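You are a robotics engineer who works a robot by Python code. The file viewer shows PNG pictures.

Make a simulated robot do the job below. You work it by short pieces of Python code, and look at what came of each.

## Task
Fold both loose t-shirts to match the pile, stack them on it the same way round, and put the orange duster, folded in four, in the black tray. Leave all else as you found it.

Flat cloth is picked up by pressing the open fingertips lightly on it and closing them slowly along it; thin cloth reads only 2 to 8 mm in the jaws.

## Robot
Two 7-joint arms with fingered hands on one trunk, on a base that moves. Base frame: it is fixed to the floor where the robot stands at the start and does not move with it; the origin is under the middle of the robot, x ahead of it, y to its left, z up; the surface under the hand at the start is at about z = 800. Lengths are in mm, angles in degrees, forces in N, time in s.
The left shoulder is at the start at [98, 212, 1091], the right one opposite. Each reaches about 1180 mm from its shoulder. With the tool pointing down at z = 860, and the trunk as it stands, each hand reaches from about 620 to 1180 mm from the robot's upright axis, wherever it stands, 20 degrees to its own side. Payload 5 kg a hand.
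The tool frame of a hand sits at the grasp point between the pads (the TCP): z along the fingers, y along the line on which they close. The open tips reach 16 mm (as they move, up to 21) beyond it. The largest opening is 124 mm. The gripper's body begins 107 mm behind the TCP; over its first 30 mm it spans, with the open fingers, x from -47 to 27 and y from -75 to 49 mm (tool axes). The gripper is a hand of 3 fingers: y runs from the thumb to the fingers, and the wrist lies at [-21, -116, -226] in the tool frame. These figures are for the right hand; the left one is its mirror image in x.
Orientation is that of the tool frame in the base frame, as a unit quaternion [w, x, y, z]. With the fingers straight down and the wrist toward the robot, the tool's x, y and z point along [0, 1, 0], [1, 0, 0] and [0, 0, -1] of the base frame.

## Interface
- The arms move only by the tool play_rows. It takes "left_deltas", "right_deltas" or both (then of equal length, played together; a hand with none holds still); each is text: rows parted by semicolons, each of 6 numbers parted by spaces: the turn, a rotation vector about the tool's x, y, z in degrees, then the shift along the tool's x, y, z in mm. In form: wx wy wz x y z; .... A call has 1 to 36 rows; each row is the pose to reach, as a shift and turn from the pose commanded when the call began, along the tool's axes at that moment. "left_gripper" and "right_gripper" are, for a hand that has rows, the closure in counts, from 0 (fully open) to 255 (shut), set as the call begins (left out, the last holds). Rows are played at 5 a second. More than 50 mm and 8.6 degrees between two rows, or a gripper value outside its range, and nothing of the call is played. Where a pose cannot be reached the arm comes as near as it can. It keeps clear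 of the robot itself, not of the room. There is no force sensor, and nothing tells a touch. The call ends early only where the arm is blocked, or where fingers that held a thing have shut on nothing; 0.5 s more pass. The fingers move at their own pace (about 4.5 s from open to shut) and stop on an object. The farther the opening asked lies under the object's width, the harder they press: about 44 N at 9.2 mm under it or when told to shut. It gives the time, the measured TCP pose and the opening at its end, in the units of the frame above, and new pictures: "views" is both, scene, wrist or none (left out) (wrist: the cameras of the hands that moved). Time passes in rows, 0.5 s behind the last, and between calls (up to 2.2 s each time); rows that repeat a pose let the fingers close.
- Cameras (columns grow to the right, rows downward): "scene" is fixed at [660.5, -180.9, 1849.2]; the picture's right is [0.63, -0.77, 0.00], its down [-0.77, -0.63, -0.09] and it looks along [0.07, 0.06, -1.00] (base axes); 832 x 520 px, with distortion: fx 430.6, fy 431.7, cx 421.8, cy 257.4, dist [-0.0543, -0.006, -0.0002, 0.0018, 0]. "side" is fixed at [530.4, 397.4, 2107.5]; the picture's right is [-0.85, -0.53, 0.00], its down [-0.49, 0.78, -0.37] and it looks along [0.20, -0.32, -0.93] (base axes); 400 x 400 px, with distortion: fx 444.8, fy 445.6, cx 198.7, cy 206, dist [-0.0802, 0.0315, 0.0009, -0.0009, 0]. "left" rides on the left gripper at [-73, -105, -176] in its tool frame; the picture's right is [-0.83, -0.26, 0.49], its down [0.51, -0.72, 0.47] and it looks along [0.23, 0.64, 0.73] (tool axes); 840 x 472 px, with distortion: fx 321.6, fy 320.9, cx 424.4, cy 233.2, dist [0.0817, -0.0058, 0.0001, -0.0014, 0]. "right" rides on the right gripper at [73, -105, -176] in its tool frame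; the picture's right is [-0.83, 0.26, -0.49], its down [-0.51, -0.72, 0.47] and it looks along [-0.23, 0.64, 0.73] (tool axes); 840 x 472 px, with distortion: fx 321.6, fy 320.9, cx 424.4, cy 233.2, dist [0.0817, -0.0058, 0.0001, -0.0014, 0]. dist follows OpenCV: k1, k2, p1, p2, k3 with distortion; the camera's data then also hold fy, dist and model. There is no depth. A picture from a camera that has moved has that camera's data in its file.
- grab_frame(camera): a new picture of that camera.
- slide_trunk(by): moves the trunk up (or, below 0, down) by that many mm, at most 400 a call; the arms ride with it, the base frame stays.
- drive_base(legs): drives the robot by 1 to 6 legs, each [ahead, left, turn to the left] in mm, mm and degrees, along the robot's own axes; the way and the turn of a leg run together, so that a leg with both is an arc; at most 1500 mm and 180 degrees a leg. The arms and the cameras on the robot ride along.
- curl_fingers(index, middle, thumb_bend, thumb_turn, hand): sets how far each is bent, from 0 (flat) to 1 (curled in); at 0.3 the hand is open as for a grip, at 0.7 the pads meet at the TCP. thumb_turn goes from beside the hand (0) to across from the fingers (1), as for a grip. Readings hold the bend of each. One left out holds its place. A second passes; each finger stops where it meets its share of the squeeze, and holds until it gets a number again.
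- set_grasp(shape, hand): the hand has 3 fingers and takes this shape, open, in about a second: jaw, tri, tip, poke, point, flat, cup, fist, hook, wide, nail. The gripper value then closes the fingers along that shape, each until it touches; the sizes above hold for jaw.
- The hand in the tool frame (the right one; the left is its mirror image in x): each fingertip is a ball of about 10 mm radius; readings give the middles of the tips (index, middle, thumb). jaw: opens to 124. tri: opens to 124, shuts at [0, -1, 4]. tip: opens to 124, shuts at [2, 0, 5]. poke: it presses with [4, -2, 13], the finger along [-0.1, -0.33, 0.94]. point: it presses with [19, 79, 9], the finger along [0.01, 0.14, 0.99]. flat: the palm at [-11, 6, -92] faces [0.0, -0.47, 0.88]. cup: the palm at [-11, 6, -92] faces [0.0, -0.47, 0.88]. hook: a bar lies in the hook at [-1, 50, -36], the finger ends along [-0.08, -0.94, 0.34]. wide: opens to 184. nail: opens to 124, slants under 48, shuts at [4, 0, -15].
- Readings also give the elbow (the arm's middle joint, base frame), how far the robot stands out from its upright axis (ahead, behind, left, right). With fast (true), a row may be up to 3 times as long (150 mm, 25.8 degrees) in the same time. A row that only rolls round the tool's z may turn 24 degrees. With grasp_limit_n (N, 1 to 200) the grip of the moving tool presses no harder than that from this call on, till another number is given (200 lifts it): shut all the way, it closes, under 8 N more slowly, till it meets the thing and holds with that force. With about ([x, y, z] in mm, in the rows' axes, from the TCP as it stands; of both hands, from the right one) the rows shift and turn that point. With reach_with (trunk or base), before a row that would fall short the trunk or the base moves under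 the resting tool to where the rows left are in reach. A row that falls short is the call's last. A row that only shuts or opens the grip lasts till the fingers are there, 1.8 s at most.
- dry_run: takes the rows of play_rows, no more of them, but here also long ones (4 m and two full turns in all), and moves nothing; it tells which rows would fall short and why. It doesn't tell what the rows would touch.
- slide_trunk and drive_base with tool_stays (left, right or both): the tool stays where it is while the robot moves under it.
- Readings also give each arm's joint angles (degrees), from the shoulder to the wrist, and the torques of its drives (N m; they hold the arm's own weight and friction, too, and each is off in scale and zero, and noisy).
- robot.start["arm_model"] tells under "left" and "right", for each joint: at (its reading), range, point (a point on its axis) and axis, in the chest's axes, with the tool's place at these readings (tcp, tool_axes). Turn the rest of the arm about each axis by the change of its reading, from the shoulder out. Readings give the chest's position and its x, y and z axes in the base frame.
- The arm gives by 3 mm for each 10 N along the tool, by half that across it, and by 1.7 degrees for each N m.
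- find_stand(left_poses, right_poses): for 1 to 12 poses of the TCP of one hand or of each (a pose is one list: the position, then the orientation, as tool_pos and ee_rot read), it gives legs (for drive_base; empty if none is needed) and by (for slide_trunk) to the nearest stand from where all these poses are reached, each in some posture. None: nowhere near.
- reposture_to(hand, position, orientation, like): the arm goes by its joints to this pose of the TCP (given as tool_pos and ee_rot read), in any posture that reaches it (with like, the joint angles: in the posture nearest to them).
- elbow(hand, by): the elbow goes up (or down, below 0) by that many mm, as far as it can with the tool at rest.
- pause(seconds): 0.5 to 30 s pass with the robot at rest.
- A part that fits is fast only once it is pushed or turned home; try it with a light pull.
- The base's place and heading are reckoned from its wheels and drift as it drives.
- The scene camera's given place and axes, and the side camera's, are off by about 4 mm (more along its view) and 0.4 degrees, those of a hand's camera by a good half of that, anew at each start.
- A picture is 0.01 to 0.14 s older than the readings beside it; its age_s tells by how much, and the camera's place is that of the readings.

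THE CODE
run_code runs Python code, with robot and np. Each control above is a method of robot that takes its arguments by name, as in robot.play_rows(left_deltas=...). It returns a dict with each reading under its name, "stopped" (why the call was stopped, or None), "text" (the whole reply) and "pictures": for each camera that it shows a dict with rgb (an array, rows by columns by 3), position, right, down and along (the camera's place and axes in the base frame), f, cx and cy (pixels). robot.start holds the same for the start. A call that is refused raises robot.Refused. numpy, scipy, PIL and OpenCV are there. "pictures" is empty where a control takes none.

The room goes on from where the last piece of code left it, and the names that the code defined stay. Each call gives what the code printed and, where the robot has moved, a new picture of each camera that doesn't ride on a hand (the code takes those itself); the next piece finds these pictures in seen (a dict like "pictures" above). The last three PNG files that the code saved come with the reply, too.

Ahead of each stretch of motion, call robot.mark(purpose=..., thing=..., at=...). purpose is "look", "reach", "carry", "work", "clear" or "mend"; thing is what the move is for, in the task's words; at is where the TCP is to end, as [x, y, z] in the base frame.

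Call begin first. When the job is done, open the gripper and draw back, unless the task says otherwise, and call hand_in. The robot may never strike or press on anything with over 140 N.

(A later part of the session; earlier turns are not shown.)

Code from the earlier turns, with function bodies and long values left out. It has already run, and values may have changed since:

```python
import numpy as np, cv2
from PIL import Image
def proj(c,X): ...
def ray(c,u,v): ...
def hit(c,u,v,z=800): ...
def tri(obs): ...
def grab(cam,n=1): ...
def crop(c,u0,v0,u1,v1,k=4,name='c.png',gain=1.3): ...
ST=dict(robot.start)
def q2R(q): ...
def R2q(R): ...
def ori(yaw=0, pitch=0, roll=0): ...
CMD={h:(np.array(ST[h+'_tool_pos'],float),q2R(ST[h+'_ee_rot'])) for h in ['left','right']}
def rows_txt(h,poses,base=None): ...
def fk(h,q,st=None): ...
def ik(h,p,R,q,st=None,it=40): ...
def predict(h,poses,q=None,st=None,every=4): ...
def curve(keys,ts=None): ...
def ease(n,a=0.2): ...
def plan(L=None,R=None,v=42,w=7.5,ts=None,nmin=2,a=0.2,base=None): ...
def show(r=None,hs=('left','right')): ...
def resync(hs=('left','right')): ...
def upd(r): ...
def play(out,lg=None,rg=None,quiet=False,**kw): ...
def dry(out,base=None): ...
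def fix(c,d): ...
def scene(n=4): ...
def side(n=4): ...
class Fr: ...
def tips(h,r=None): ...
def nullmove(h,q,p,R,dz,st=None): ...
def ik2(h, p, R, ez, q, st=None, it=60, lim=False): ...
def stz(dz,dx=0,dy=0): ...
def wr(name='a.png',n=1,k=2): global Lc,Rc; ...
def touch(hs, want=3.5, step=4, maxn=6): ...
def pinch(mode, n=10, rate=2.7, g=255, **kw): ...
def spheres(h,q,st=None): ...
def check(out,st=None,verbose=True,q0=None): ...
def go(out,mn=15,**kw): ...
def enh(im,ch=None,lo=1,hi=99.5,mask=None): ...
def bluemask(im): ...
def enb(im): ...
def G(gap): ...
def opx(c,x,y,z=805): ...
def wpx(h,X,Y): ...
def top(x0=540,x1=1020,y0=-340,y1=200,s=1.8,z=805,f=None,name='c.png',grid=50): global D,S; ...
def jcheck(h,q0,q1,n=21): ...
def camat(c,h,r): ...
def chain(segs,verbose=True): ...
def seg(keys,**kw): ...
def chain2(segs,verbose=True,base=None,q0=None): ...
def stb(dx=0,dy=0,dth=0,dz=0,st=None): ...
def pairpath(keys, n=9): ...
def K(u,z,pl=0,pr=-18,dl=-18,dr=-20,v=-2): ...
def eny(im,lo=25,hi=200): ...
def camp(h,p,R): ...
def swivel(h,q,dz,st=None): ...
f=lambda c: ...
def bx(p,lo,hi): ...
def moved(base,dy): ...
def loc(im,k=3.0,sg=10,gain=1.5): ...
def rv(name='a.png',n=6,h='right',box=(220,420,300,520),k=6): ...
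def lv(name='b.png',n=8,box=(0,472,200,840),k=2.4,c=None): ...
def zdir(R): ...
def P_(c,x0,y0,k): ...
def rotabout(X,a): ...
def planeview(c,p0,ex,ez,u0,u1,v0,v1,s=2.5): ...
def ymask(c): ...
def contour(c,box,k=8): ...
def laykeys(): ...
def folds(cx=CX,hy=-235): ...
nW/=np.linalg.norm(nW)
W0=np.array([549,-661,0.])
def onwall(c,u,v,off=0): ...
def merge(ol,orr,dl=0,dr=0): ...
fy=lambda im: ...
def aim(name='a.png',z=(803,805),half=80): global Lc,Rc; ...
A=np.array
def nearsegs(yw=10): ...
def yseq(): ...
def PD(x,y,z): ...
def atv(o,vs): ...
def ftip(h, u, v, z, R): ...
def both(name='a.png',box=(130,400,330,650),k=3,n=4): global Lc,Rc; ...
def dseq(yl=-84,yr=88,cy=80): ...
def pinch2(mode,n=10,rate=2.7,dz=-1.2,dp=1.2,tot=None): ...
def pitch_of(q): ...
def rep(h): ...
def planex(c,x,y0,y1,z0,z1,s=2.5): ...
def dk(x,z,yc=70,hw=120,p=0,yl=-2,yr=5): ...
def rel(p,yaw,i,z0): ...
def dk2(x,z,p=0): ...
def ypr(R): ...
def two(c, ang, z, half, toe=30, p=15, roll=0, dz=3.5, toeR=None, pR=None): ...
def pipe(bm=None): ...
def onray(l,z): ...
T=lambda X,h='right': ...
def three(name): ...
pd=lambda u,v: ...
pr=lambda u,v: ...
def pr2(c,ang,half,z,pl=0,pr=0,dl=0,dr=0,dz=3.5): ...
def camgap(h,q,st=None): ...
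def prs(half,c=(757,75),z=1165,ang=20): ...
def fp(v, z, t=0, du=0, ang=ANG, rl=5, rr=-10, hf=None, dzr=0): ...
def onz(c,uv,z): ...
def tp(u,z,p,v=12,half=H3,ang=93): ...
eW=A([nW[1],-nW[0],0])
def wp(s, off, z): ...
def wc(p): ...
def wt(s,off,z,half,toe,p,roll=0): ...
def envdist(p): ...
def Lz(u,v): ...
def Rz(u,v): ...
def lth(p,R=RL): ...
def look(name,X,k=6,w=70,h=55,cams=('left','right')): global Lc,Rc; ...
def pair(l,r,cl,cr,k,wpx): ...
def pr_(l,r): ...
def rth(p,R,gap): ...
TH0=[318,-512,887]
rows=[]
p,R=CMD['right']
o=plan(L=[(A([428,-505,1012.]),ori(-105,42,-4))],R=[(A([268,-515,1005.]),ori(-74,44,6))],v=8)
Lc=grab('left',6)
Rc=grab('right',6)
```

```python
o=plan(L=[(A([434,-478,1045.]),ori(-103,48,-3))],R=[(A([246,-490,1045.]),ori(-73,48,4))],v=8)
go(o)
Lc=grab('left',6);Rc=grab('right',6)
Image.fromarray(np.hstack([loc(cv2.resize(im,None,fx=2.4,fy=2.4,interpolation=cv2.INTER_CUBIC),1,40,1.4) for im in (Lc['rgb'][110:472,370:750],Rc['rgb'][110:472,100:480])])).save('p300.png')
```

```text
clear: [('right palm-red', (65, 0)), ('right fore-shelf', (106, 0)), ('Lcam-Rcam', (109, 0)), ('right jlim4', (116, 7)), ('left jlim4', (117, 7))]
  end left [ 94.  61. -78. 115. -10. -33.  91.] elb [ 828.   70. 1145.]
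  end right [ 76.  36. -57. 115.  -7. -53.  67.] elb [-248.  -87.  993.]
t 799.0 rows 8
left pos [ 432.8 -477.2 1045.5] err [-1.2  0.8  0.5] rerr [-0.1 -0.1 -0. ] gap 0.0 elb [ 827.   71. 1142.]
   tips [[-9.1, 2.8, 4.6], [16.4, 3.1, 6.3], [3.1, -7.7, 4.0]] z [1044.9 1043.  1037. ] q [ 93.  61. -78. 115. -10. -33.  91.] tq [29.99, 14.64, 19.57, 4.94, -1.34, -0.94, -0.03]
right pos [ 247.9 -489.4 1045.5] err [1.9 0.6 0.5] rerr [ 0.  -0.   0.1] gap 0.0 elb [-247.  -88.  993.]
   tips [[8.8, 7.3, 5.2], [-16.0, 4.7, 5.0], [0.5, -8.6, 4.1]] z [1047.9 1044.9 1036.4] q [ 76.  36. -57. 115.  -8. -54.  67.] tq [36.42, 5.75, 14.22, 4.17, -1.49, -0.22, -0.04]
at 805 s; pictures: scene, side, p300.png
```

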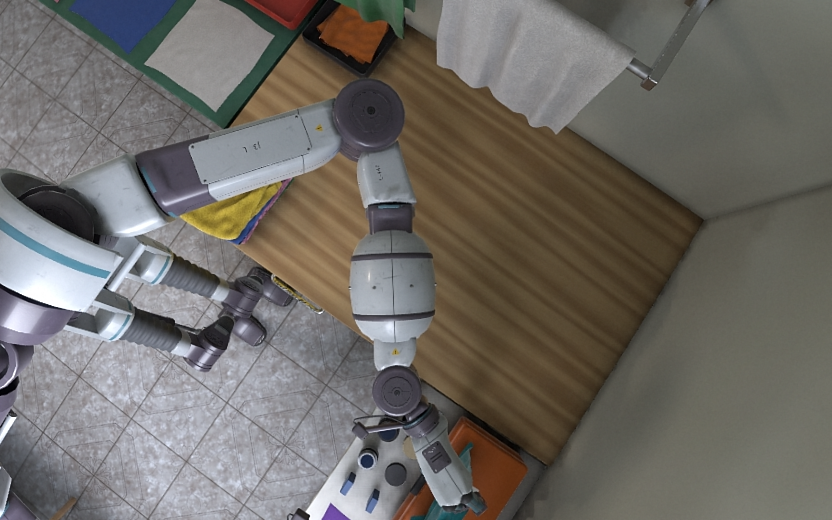

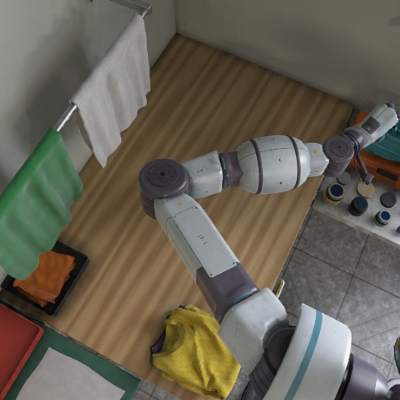

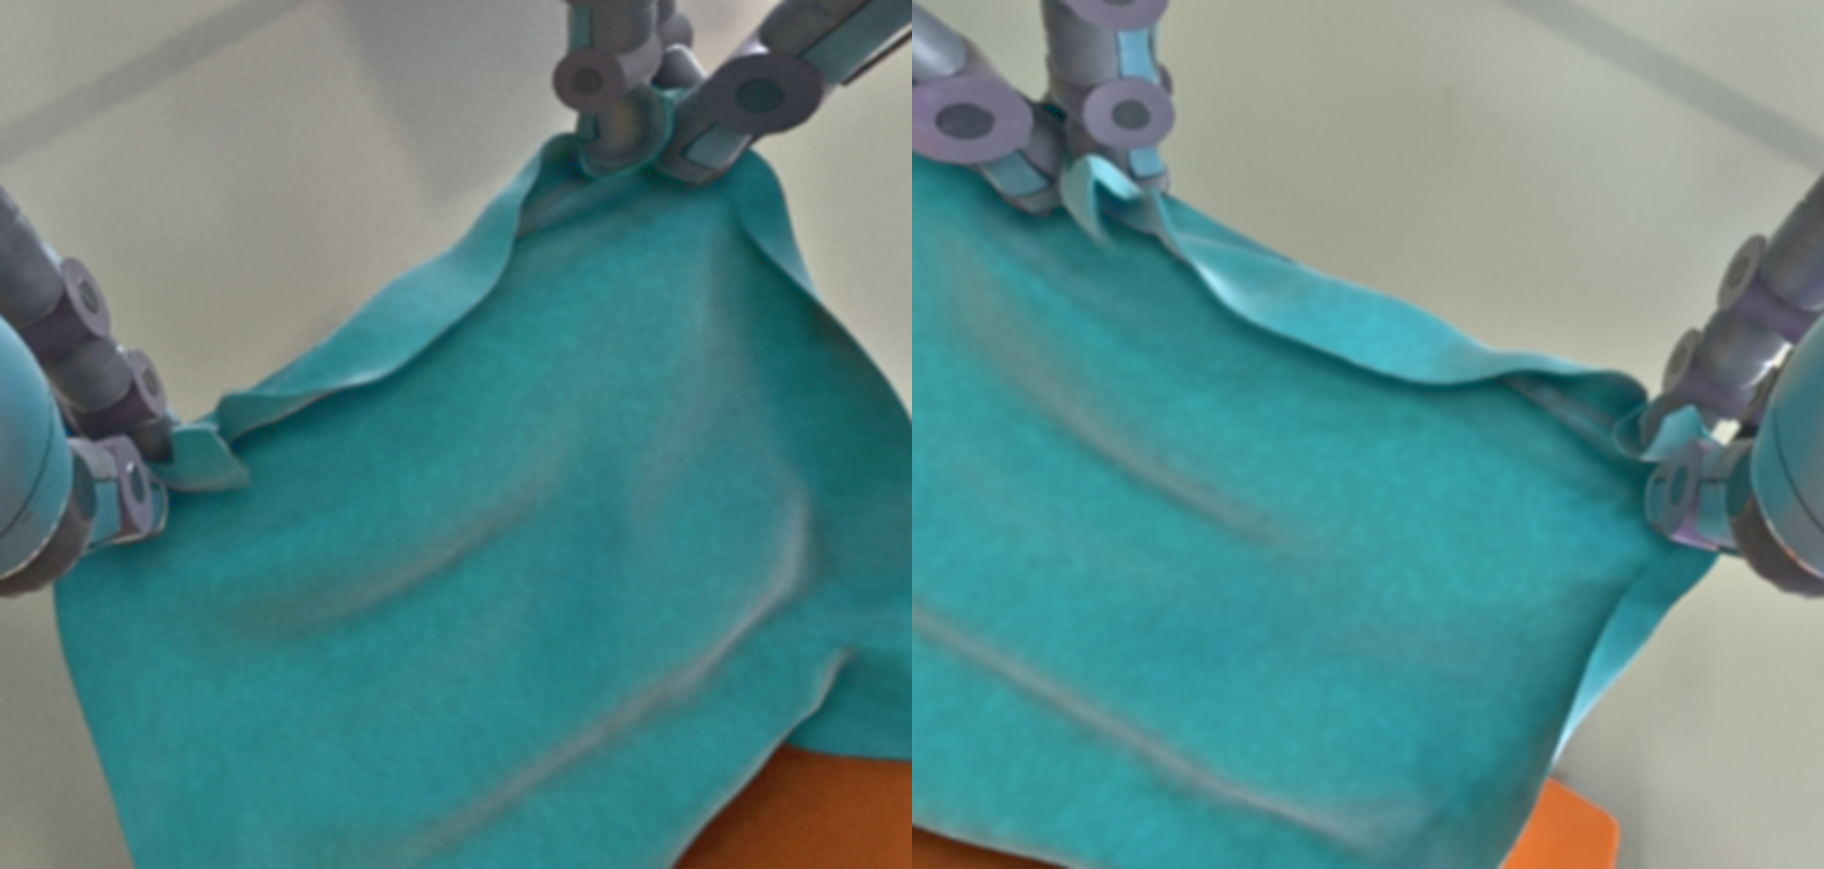

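```python
p,R=CMD['right']
play({'right':[(p+[2,0,0],R),(p+[3,0,0],R)]},rg=255,grasp_limit_n=25,quiet=True); print(ST['right_finger_gap'],ST['right_fingertips'])
print(wc(CMD['left'][0]),wc(CMD['right'][0]))
HT=92
def wt(s,off,z,p,half=HT,toe=15): return two(wp(s,off,0)[:2],4,z,half,toe,p,3,dz=2)
SC=-205
for dz in (0,100):
    print('dz',dz)
    segs=[seg([wt(SC,225,1130,54),wt(SC,240,1260,60)])]+([(0,0,0,dz)] if dz else [])+[seg([wt(SC,215,1450,62),wt(SC,150,1530,62),wt(SC,70,1535,62)]),seg([wt(SC,70,1390,62),wt(SC,150,1380,62),wt(SC,230,1310,62),wt(SC,225,1210,64),wt(SC,175,1150,66)])]
    outs=chain2(segs); print(chain2.ms)
```

```text
0.0 [[4.2, 7.8, 5.1], [-15.1, 4.9, 4.9], [-0.4, -7.6, 2.7]]
[-101.94055085  190.58364067 1045.        ] [-287.32690931  191.53132169 1045.        ]
dz 0
clear: [('left jlim4', (71, 6)), ('right jlim4', (73, 5)), ('right palm-red', (90, 0)), ('left elbow-towelG', (116, 5)), ('left elbow-towelW', (117, 6))]
  end left [105.  65. -72. 126.  -0. -43.  86.] elb [ 843.   83. 1206.]
  end right [ 87.  38. -52. 126.  -1. -61.  63.] elb [-261. -123. 1067.]
clear: [('left jlim4', (71, 0)), ('right jlim4', (74, 0)), ('left elbow-towelW', (117, 0)), ('left elbow-towelG', (117, 0)), ('Lcam-Rcam', (119, 11))]
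  end left [132.  45. -76.  88.  37. -31.  57.] elb [ 750.  -38. 1347.]
  end right [115.  25. -49.  88.  23. -49.  46.] elb [-159. -208. 1255.]
clear: [('right palm-red', (77, 17)), ('left jlim4', (77, 12)), ('right jlim4', (79, 12)), ('left palm-brack', (102, 17)), ('right wrist-red', (118, 5))]
  end left [ 83.  57. -62. 115. -30. -35.  99.] elb [ 811.   65. 1098.]
  end right [ 73.  34. -49. 115. -23. -43.  70.] elb [-234.  -80.  972.]
[71, 71, 77]
dz 100
clear: [('left jlim4', (71, 6)), ('right jlim4', (73, 5)), ('right palm-red', (90, 0)), ('left elbow-towelG', (116, 5)), ('left elbow-towelW', (117, 6))]
  end left [105.  65. -72. 126.  -0. -43.  86.] elb [ 843.   83. 1206.]
  end right [ 87.  38. -52. 126.  -1. -61.  63.] elb [-261. -123. 1067.]
clear: [('left jlim4', (75, 0)), ('right jlim4', (78, 0)), ('Lcam-Rcam', (119, 0)), ('left elbow-towelG', (121, 0)), ('left elbow-rail', (126, 0))]
  end left [ 89.  66. -74. 125. -19. -40.  97.] elb [ 833.  104. 1268.]
  end right [ 73.  38. -56. 124. -14. -56.  69.] elb [-274.  -94. 1113.]
clear: [('left jlim4', (73, 1)), ('right jlim4', (76, 1)), ('Lcam-Rcam', (119, 11)), ('left elbow-towelG', (120, 0)), ('left palm-rwall', (120, 11))]
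  end left [120.  50. -77.  94.  22. -29.  70.] elb [ 762.  -21. 1398.]
  end right [103.  27. -52.  94.  13. -48.  54.] elb [-190. -201. 1296.]
clear: [('right palm-red', (77, 17)), ('left jlim4', (78, 10)), ('right jlim4', (81, 10)), ('left palm-brack', (102, 17)), ('right wrist-red', (118, 5))]
  end left [ 68.  56. -60. 110. -49. -33. 112.] elb [ 787.   87. 1151.]
  end right [ 60.  31. -50. 110. -39. -38.  80.] elb [-232.  -45. 1024.]
[71, 75, 73, 77]
at 807 s; pictures: scene, side
```

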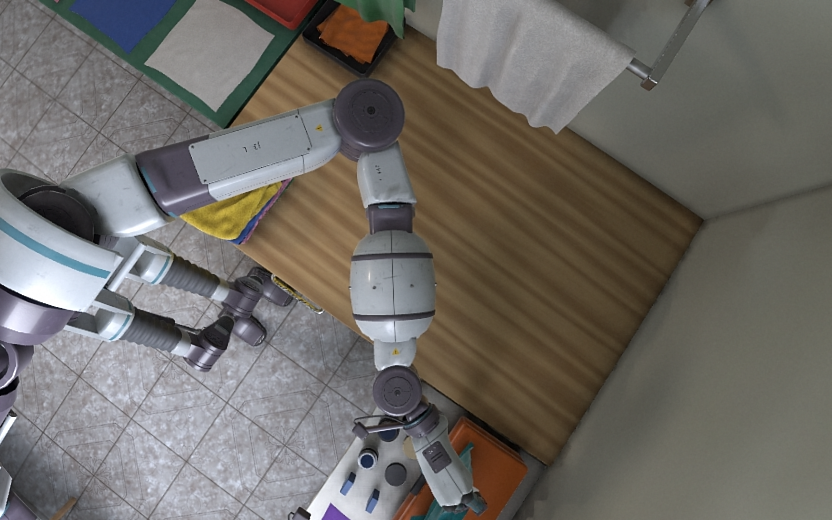

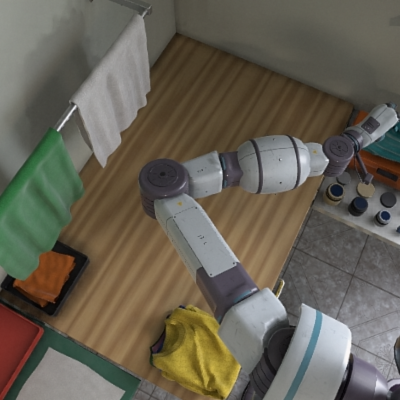

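```python
robot.mark(purpose='mend',thing='teal towel',at=[float(v) for v in wt(SC,70,1520,55)[1][0]])
go(plan(**seg([wt(SC,225,1110,50),wt(SC,240,1185,50)],v=20)))
Lc=grab('left',6);Rc=grab('right',6); L1,R1=Lc,Rc
Image.fromarray(np.vstack([loc(cv2.resize(c['rgb'],None,fx=1.8,fy=1.8,interpolation=cv2.INTER_CUBIC),1,60,1.1) for c in (Lc,Rc)])).save('p301.png')
```

```text
clear: [('left jlim4', (73, 9)), ('right jlim4', (76, 8)), ('right palm-red', (86, 0)), ('Lcam-Rcam', (117, 4)), ('left elbow-towelW', (118, 8))]
  end left [106.  65. -77. 126.   8. -43.  81.] elb [ 843.   83. 1205.]
  end right [ 86.  39. -54. 125.   5. -63.  62.] elb [-267. -115. 1059.]
t 809.4 rows 10
left pos [ 418.9 -429.4 1186.5] err [-0.6  0.1 -0.5] rerr [-0.2 -0.  -0.1] gap 0.0 elb [ 843.   83. 1205.]
   tips [[-9.1, 2.8, 4.6], [16.8, 5.0, 7.8], [3.0, -7.9, 2.8]] z [1186.  1184.8 1178.5] q [106.  65. -77. 126.   7. -43.  82.] tq [28.46, 8.75, 18.34, 3.24, -1.6, -0.05, 0.25]
right pos [ 237.7 -442.2 1183.8] err [1.7 0.1 0.8] rerr [-0.  -0.1  0.1] gap 0.0 elb [-264. -116. 1058.]
   tips [[4.2, 7.8, 5.1], [-15.1, 4.9, 4.9], [-0.4, -7.6, 2.7]] z [1186.6 1183.9 1176.2] q [ 86.  39. -54. 125.   5. -63.  62.] tq [35.09, 4.91, 13.67, 1.61, -1.47, 0.59, 0.18]
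at 810 s; pictures: scene, side, p301.png
```

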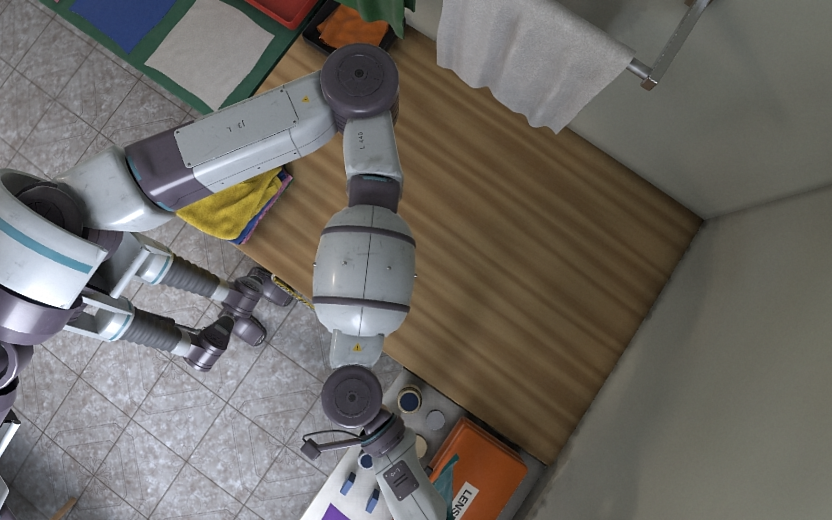

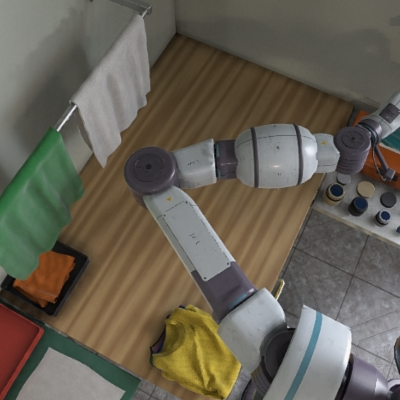

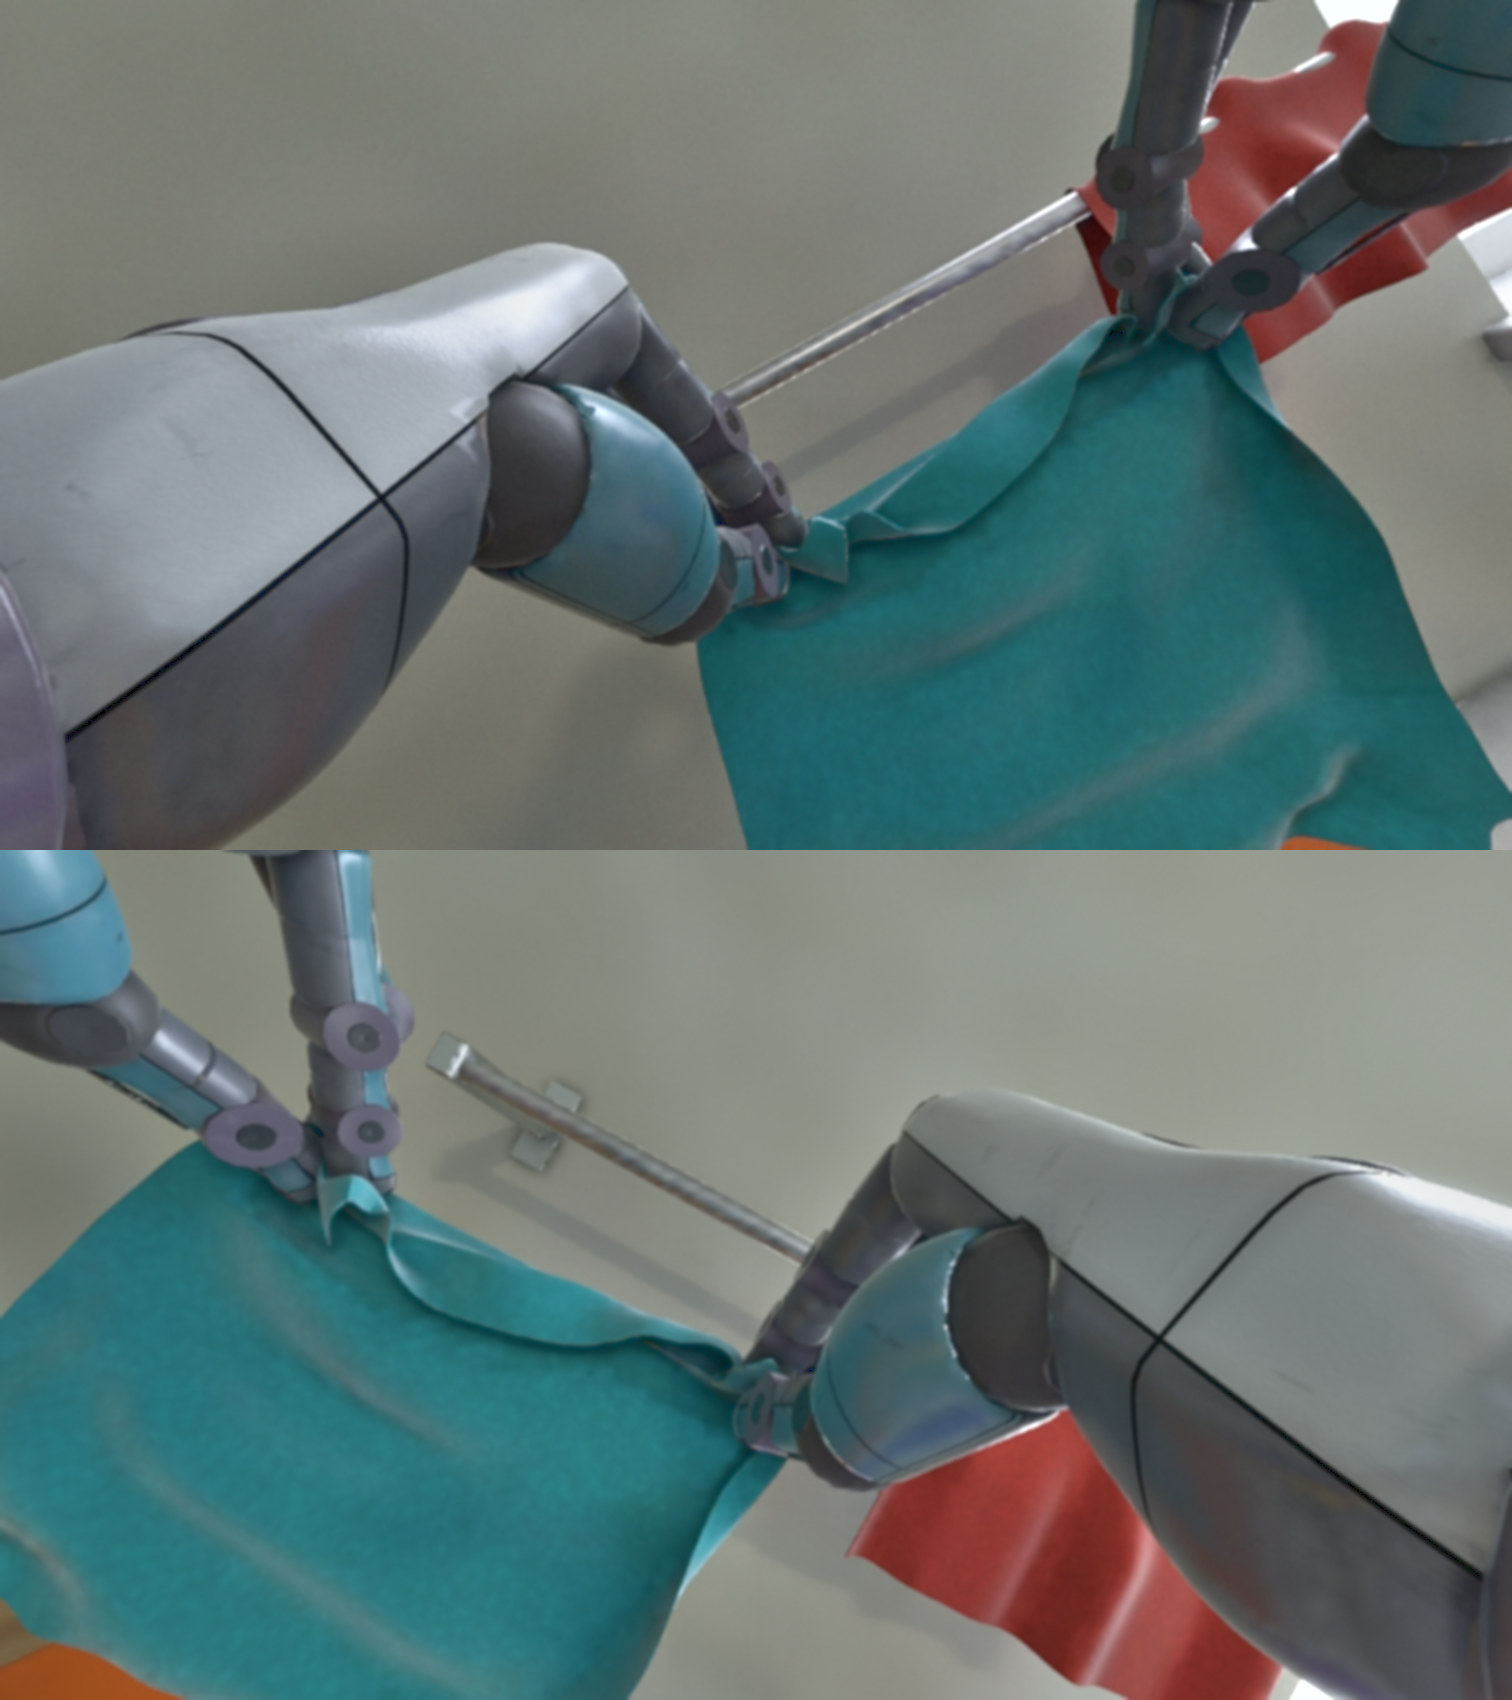

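```python
def wallview(c,off,s0=-480,s1=0,z0=850,z1=1350,s=1.6,grid=50):
    ss=s1-(np.arange(int((s1-s0)*s))+.5)/s; zz=z1-(np.arange(int((z1-z0)*s))+.5)/s
    Sg,Z=np.meshgrid(ss,zz); X=W0+nW*off+Sg[...,None]*eW+Z[...,None]*A([0,0,1.])
    uv=proj(c,X).astype(np.float32); im=loc(cv2.remap(c['rgb'],uv[...,0],uv[...,1],cv2.INTER_CUBIC),1,60,1.1).copy()
    ov=im.copy()
    for v in range(int(np.ceil(s0/grid)*grid),int(s1)+1,grid): q=int((s1-v)*s); cv2.line(ov,(q,0),(q,im.shape[0]),(255,255,255),1); cv2.putText(im,str(v),(q+2,12),0,0.45,(255,255,0),1,cv2.LINE_AA); cv2.putText(ov,str(v),(q+2,12),0,0.45,(255,255,0),1,cv2.LINE_AA)
    for v in range(int(np.ceil(z0/grid)*grid),int(z1)+1,grid): q=int((z1-v)*s); cv2.line(ov,(0,q),(im.shape[1],q),(255,255,255),1); cv2.putText(im,str(v),(2,q-2),0,0.45,(255,255,0),1,cv2.LINE_AA); cv2.putText(ov,str(v),(2,q-2),0,0.45,(255,255,0),1,cv2.LINE_AA)
    return cv2.addWeighted(ov,0.25,im,0.75,0)
Image.fromarray(np.vstack([np.hstack([wallview(c,228,z1=1250) for c in (Lc,Rc)]),np.hstack([wallview(c,122,z0=1050) for c in (Lc,Rc)])])).save('p302.png')
S=scene();D=side()
Image.fromarray(np.hstack([loc(cv2.resize(S['rgb'][420:520,400:500],None,fx=7,fy=7,interpolation=cv2.INTER_CUBIC),1,60,1.3),loc(cv2.resize(D['rgb'][80:180,330:400],None,fx=7,fy=7,interpolation=cv2.INTER_CUBIC),1,60,1.3)])).save('p303.png')
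```

```text
at 810 s; pictures: p302.png, p303.png
```

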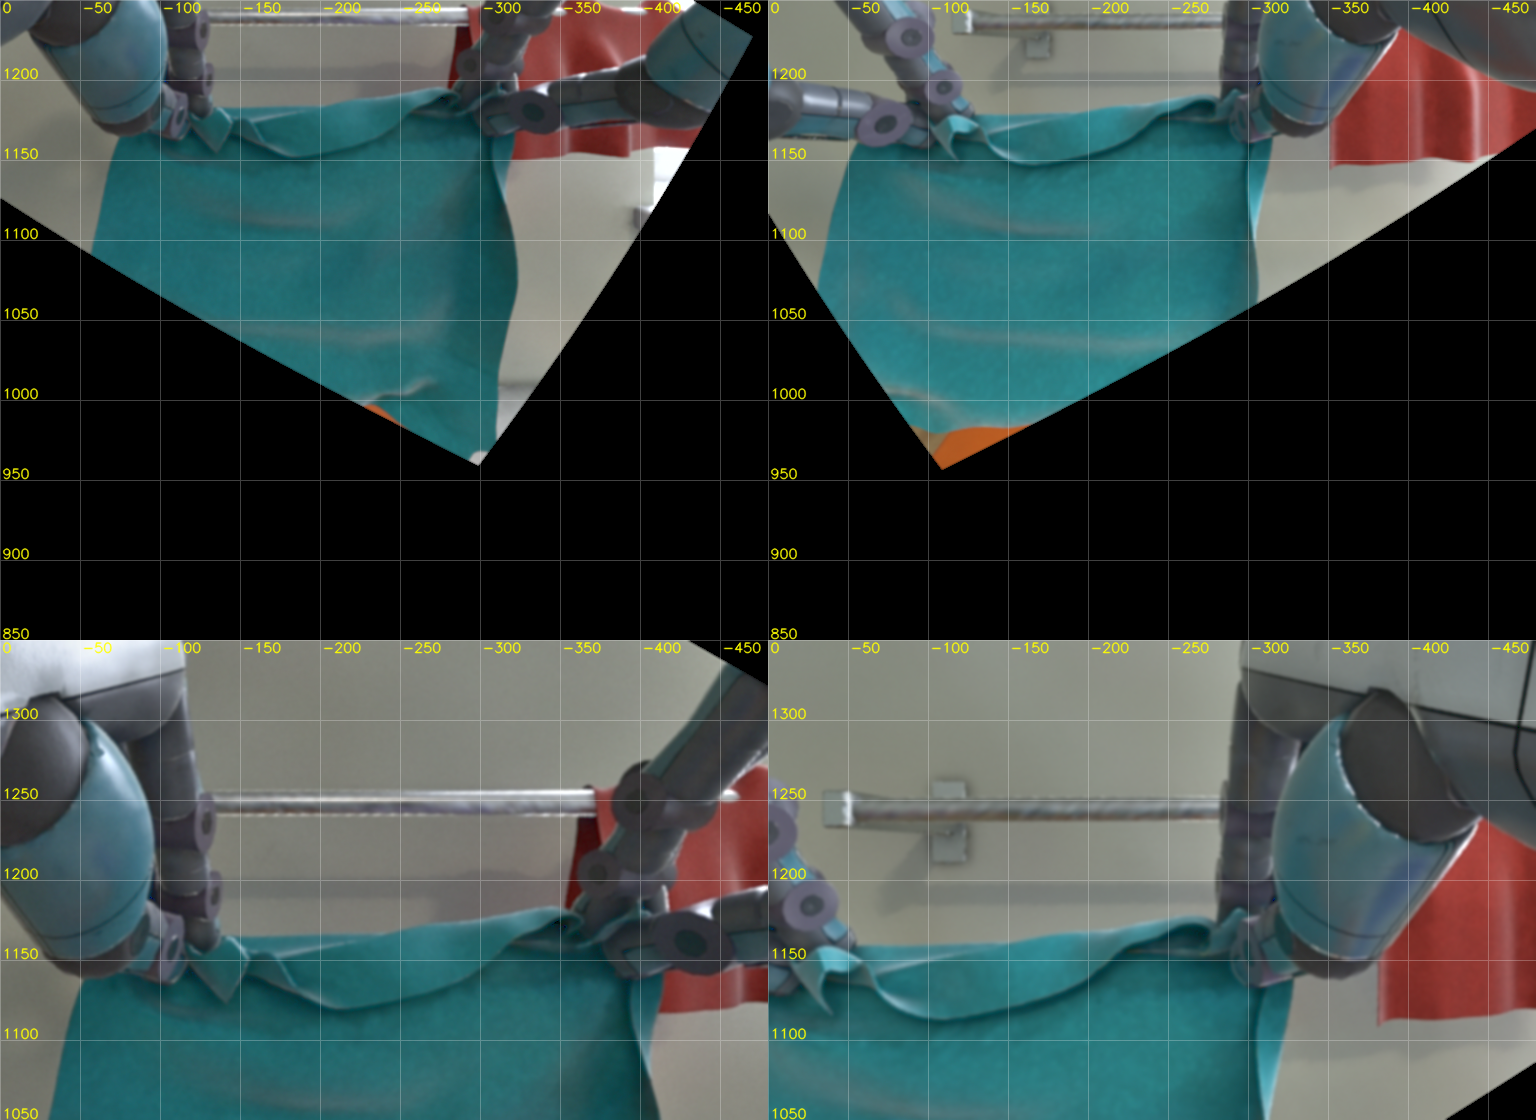

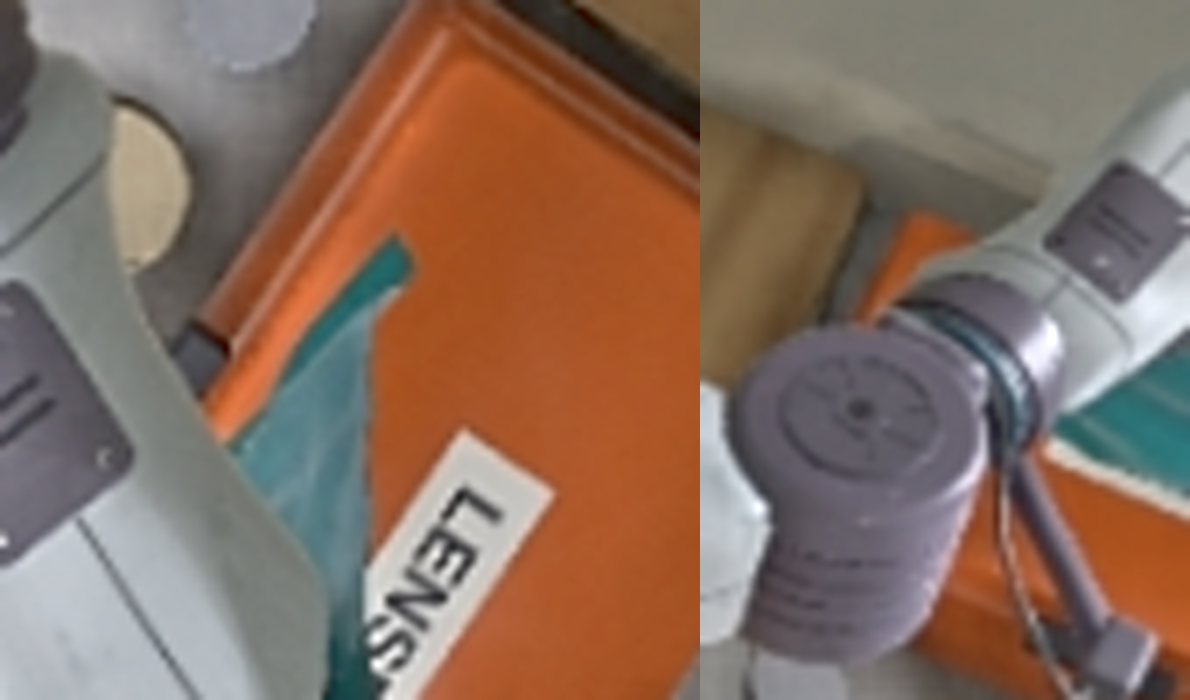

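```python
RAIL_Z=1248; SC=-220
go(plan(**seg([wt(SC+5,240,1300,50),wt(SC,225,1420,48),wt(SC,190,1500,45)],v=30)))
Lc=grab('left',6);Rc=grab('right',6); L2,R2=Lc,Rc
Image.fromarray(np.vstack([loc(cv2.resize(c['rgb'],None,fx=1.8,fy=1.8,interpolation=cv2.INTER_CUBIC),1,60,1.1) for c in (Lc,Rc)])).save('p304.png')
```

```text
clear: [('left jlim4', (73, 0)), ('right jlim4', (76, 0)), ('Lcam-Rcam', (115, 11)), ('left elbow-towelW', (119, 0)), ('left elbow-towelG', (120, 0))]
  end left [138.  51. -76. 102.  57. -52.  49.] elb [ 780.    8. 1370.]
  end right [118.  30. -47. 102.  39. -74.  44.] elb [-199. -192. 1274.]
t 812.6 rows 13
left pos [ 407.2 -479.3 1502. ] err [-0.8  1.1  0. ] rerr [ 0.2 -0.1  0. ] gap 0.0 elb [ 780.    6. 1369.]
   tips [[-9.1, 2.8, 4.6], [16.8, 5.0, 7.8], [2.4, -6.9, 3.4]] z [1501.1 1499.4 1494.6] q [138.  51. -75. 102.  58. -52.  49.] tq [33.52, -0.07, 16.6, -2.29, -1.75, 0.66, 0.04]
right pos [ 226.2 -492.5 1499. ] err [1.7 0.7 1. ] rerr [-0.2  0.2 -0.3] gap 0.0 elb [-198. -193. 1273.]
   tips [[4.2, 7.8, 5.1], [-15.1, 4.9, 4.9], [-0.4, -7.6, 2.7]] z [1501.1 1498.5 1491.7] q [118.  30. -47. 102.  39. -74.  44.] tq [42.4, 0.79, 12.12, -3.87, -1.52, 0.92, 0.13]
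at 814 s; pictures: scene, side, p304.png
```

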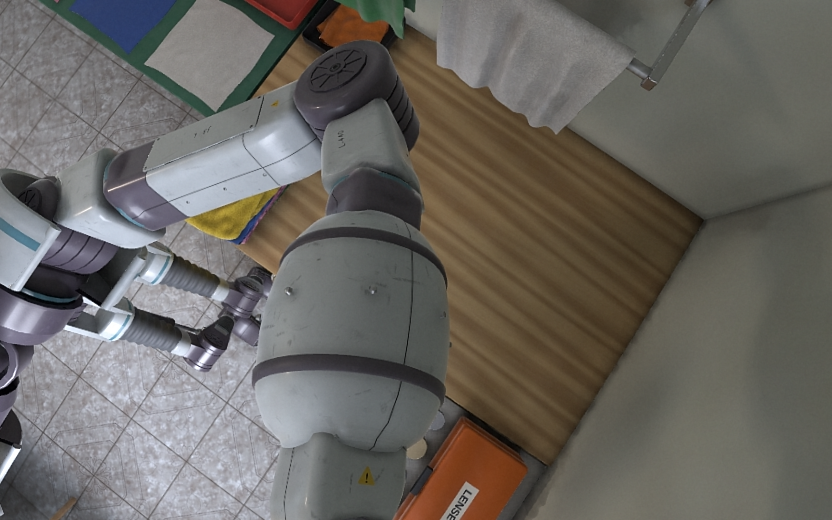

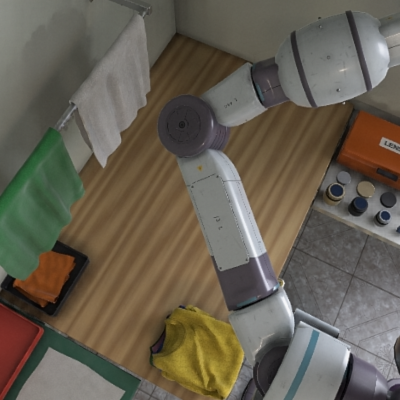

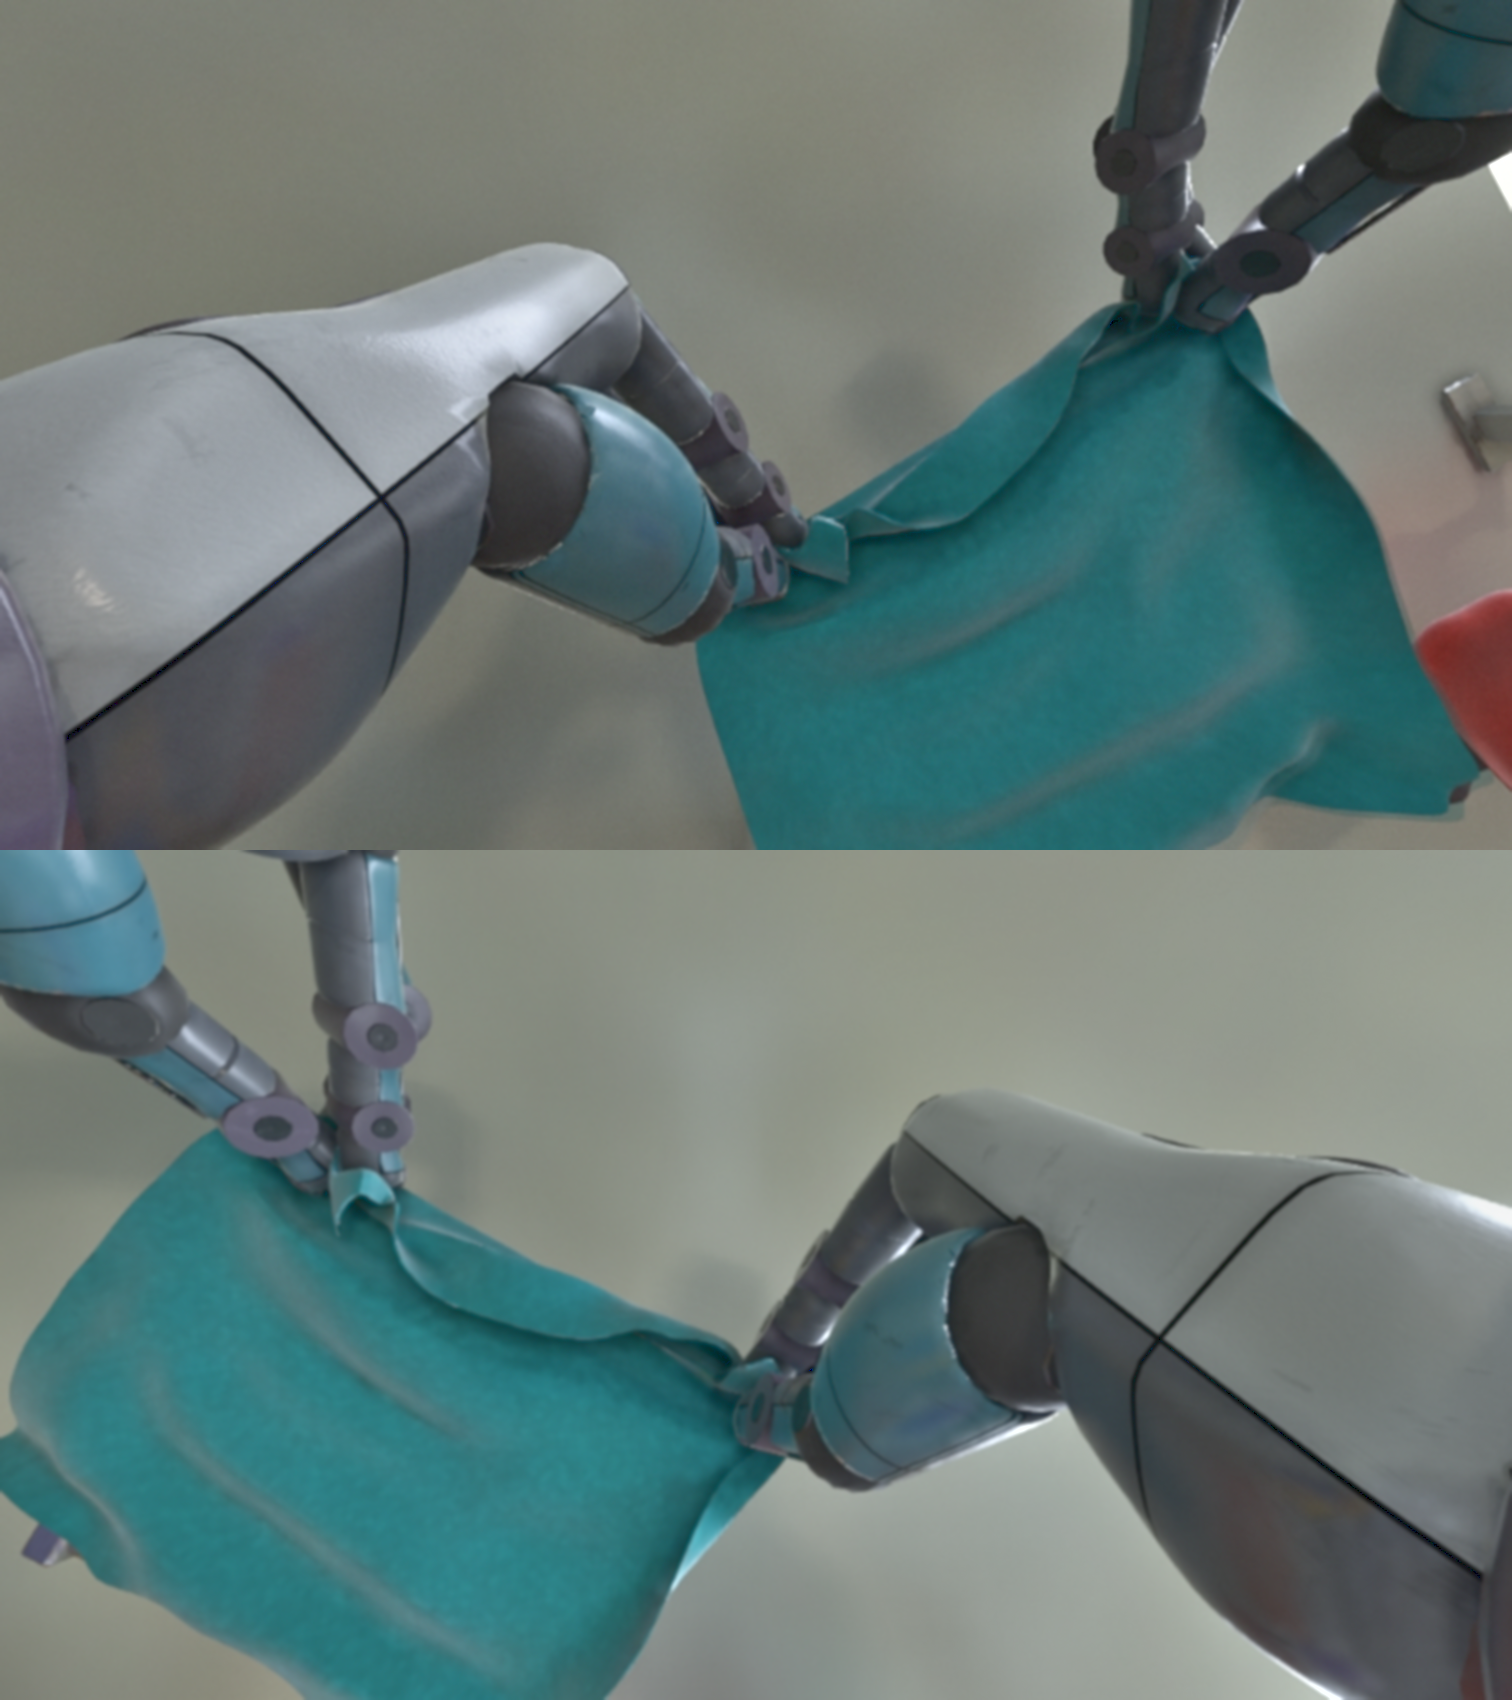

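```python
X,e=tri([(R1,442/1.8,202/1.8),(R2,38/1.8,703/1.8)]); print('bracket front',wc(X).round(1),np.round(e,1))
X,e=tri([(L1,1082/1.8,190/1.8),(L2,1418/1.8,645/1.8)]); print('red top edge?',wc(X).round(1),np.round(e,1))
def onoff(c,u,v,off): return wc(onwall(c,u,v,off)).round()
for off in (170,190,210,230):
    print(off,'BR',onoff(L2,1450/1.8,812/1.8,off),'Bmid L',onoff(L2,1270/1.8,798/1.8,off),'Bmid R',onoff(R2,300/1.8,848/1.8,off),'BL',onoff(R2,0,640/1.8,off))
Image.fromarray(np.hstack([wallview(c,190,z0=1200,z1=1560) for c in (L2,R2)])).save('p305.png')
```

```text
bracket front [ -51.7  133.9 1243.1] [2.1 2.1]
red top edge? [-391.5  108.1 1256.4] [5.1 5.1]
170 BR [-319.  170. 1252.] Bmid L [-257.  170. 1295.] Bmid R [-211.  170. 1290.] BL [ -62.  170. 1300.]
190 BR [-303.  190. 1278.] Bmid L [-247.  190. 1317.] Bmid R [-219.  190. 1313.] BL [ -82.  190. 1322.]
210 BR [-288.  210. 1304.] Bmid L [-237.  210. 1340.] Bmid R [-227.  210. 1335.] BL [-103.  210. 1344.]
230 BR [-272.  230. 1331.] Bmid L [-226.  230. 1362.] Bmid R [-235.  230. 1358.] BL [-124.  230. 1365.]
at 814 s; pictures: p305.png
```

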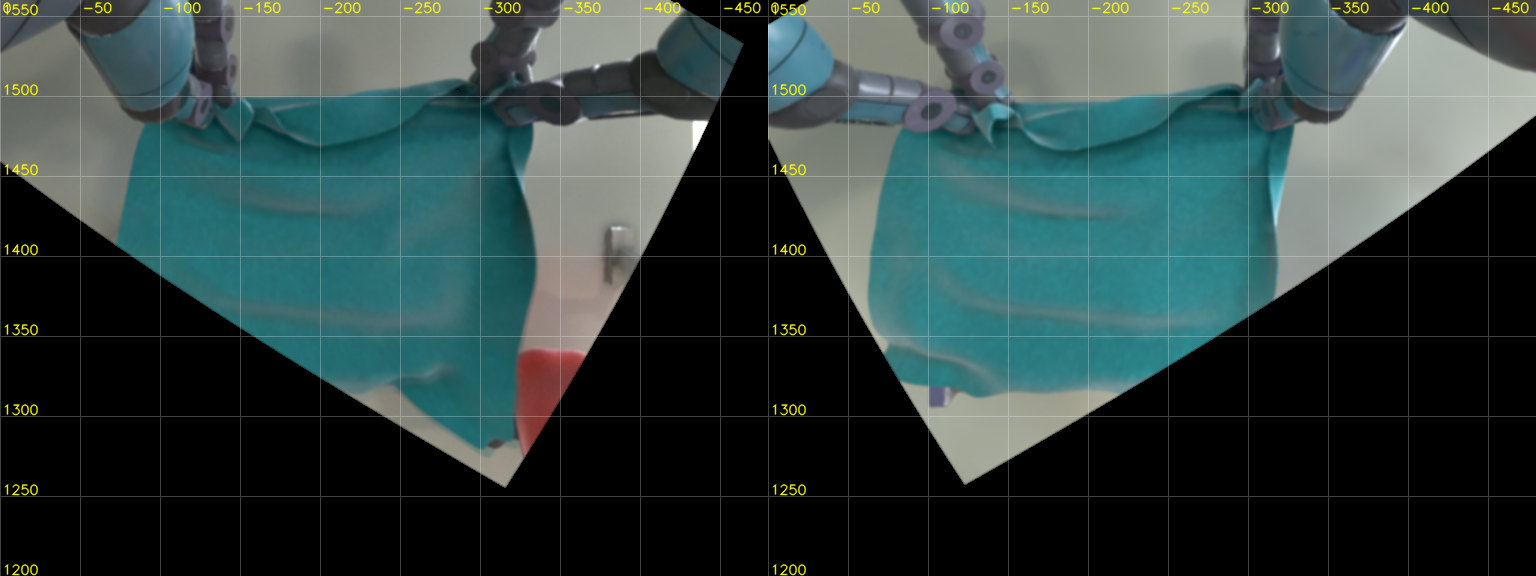

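```python
RAIL_Z=1246; RAIL_OFF=123
go(plan(**seg([wt(SC,150,1530,45),wt(SC,92,1528,45),wt(SC,76,1490,45),wt(SC,76,1420,45)],v=14)))
Lc=grab('left',6);Rc=grab('right',6)
Image.fromarray(np.vstack([loc(cv2.resize(c['rgb'],None,fx=1.8,fy=1.8,interpolation=cv2.INTER_CUBIC),1,60,1.1) for c in (Lc,Rc)])).save('p306.png')
```

```text
clear: [('left palm-rwall', (109, 22)), ('right palm-rwall', (109, 22)), ('Lcam-Rcam', (115, 0)), ('left jlim1', (124, 5)), ('right palm-red', (152, 22))]
  end left [130.  45. -78.  90.  52. -42.  47.] elb [ 749.  -43. 1331.]
  end right [112.  27. -50.  90.  34. -60.  40.] elb [-175. -202. 1227.]
t 819.1 rows 23
left pos [ 415.8 -593.  1421.9] err [-0.2  1.1 -0.1] rerr [ 0.  -0.1 -0.1] gap 0.0 elb [ 750.  -43. 1332.]
   tips [[-9.1, 2.8, 4.6], [16.8, 5.0, 7.8], [2.4, -6.9, 3.4]] z [1421.  1419.3 1414.5] q [130.  45. -78.  90.  52. -42.  47.] tq [38.79, 1.88, 18.46, -0.48, -1.45, 0.82, 0.1]
right pos [ 234.3 -607.2 1418.3] err [ 1.8 -0.2  0.3] rerr [-0.1  0.3 -0.1] gap 0.0 elb [-175. -202. 1227.]
   tips [[4.2, 7.8, 5.1], [-15.1, 4.9, 4.9], [-0.4, -7.6, 2.7]] z [1420.4 1417.7 1411. ] q [112.  27. -50.  90.  35. -60.  40.] tq [48.16, 0.31, 13.14, -0.54, -1.11, 0.81, 0.0]
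at 820 s; pictures: scene, side, p306.png
```

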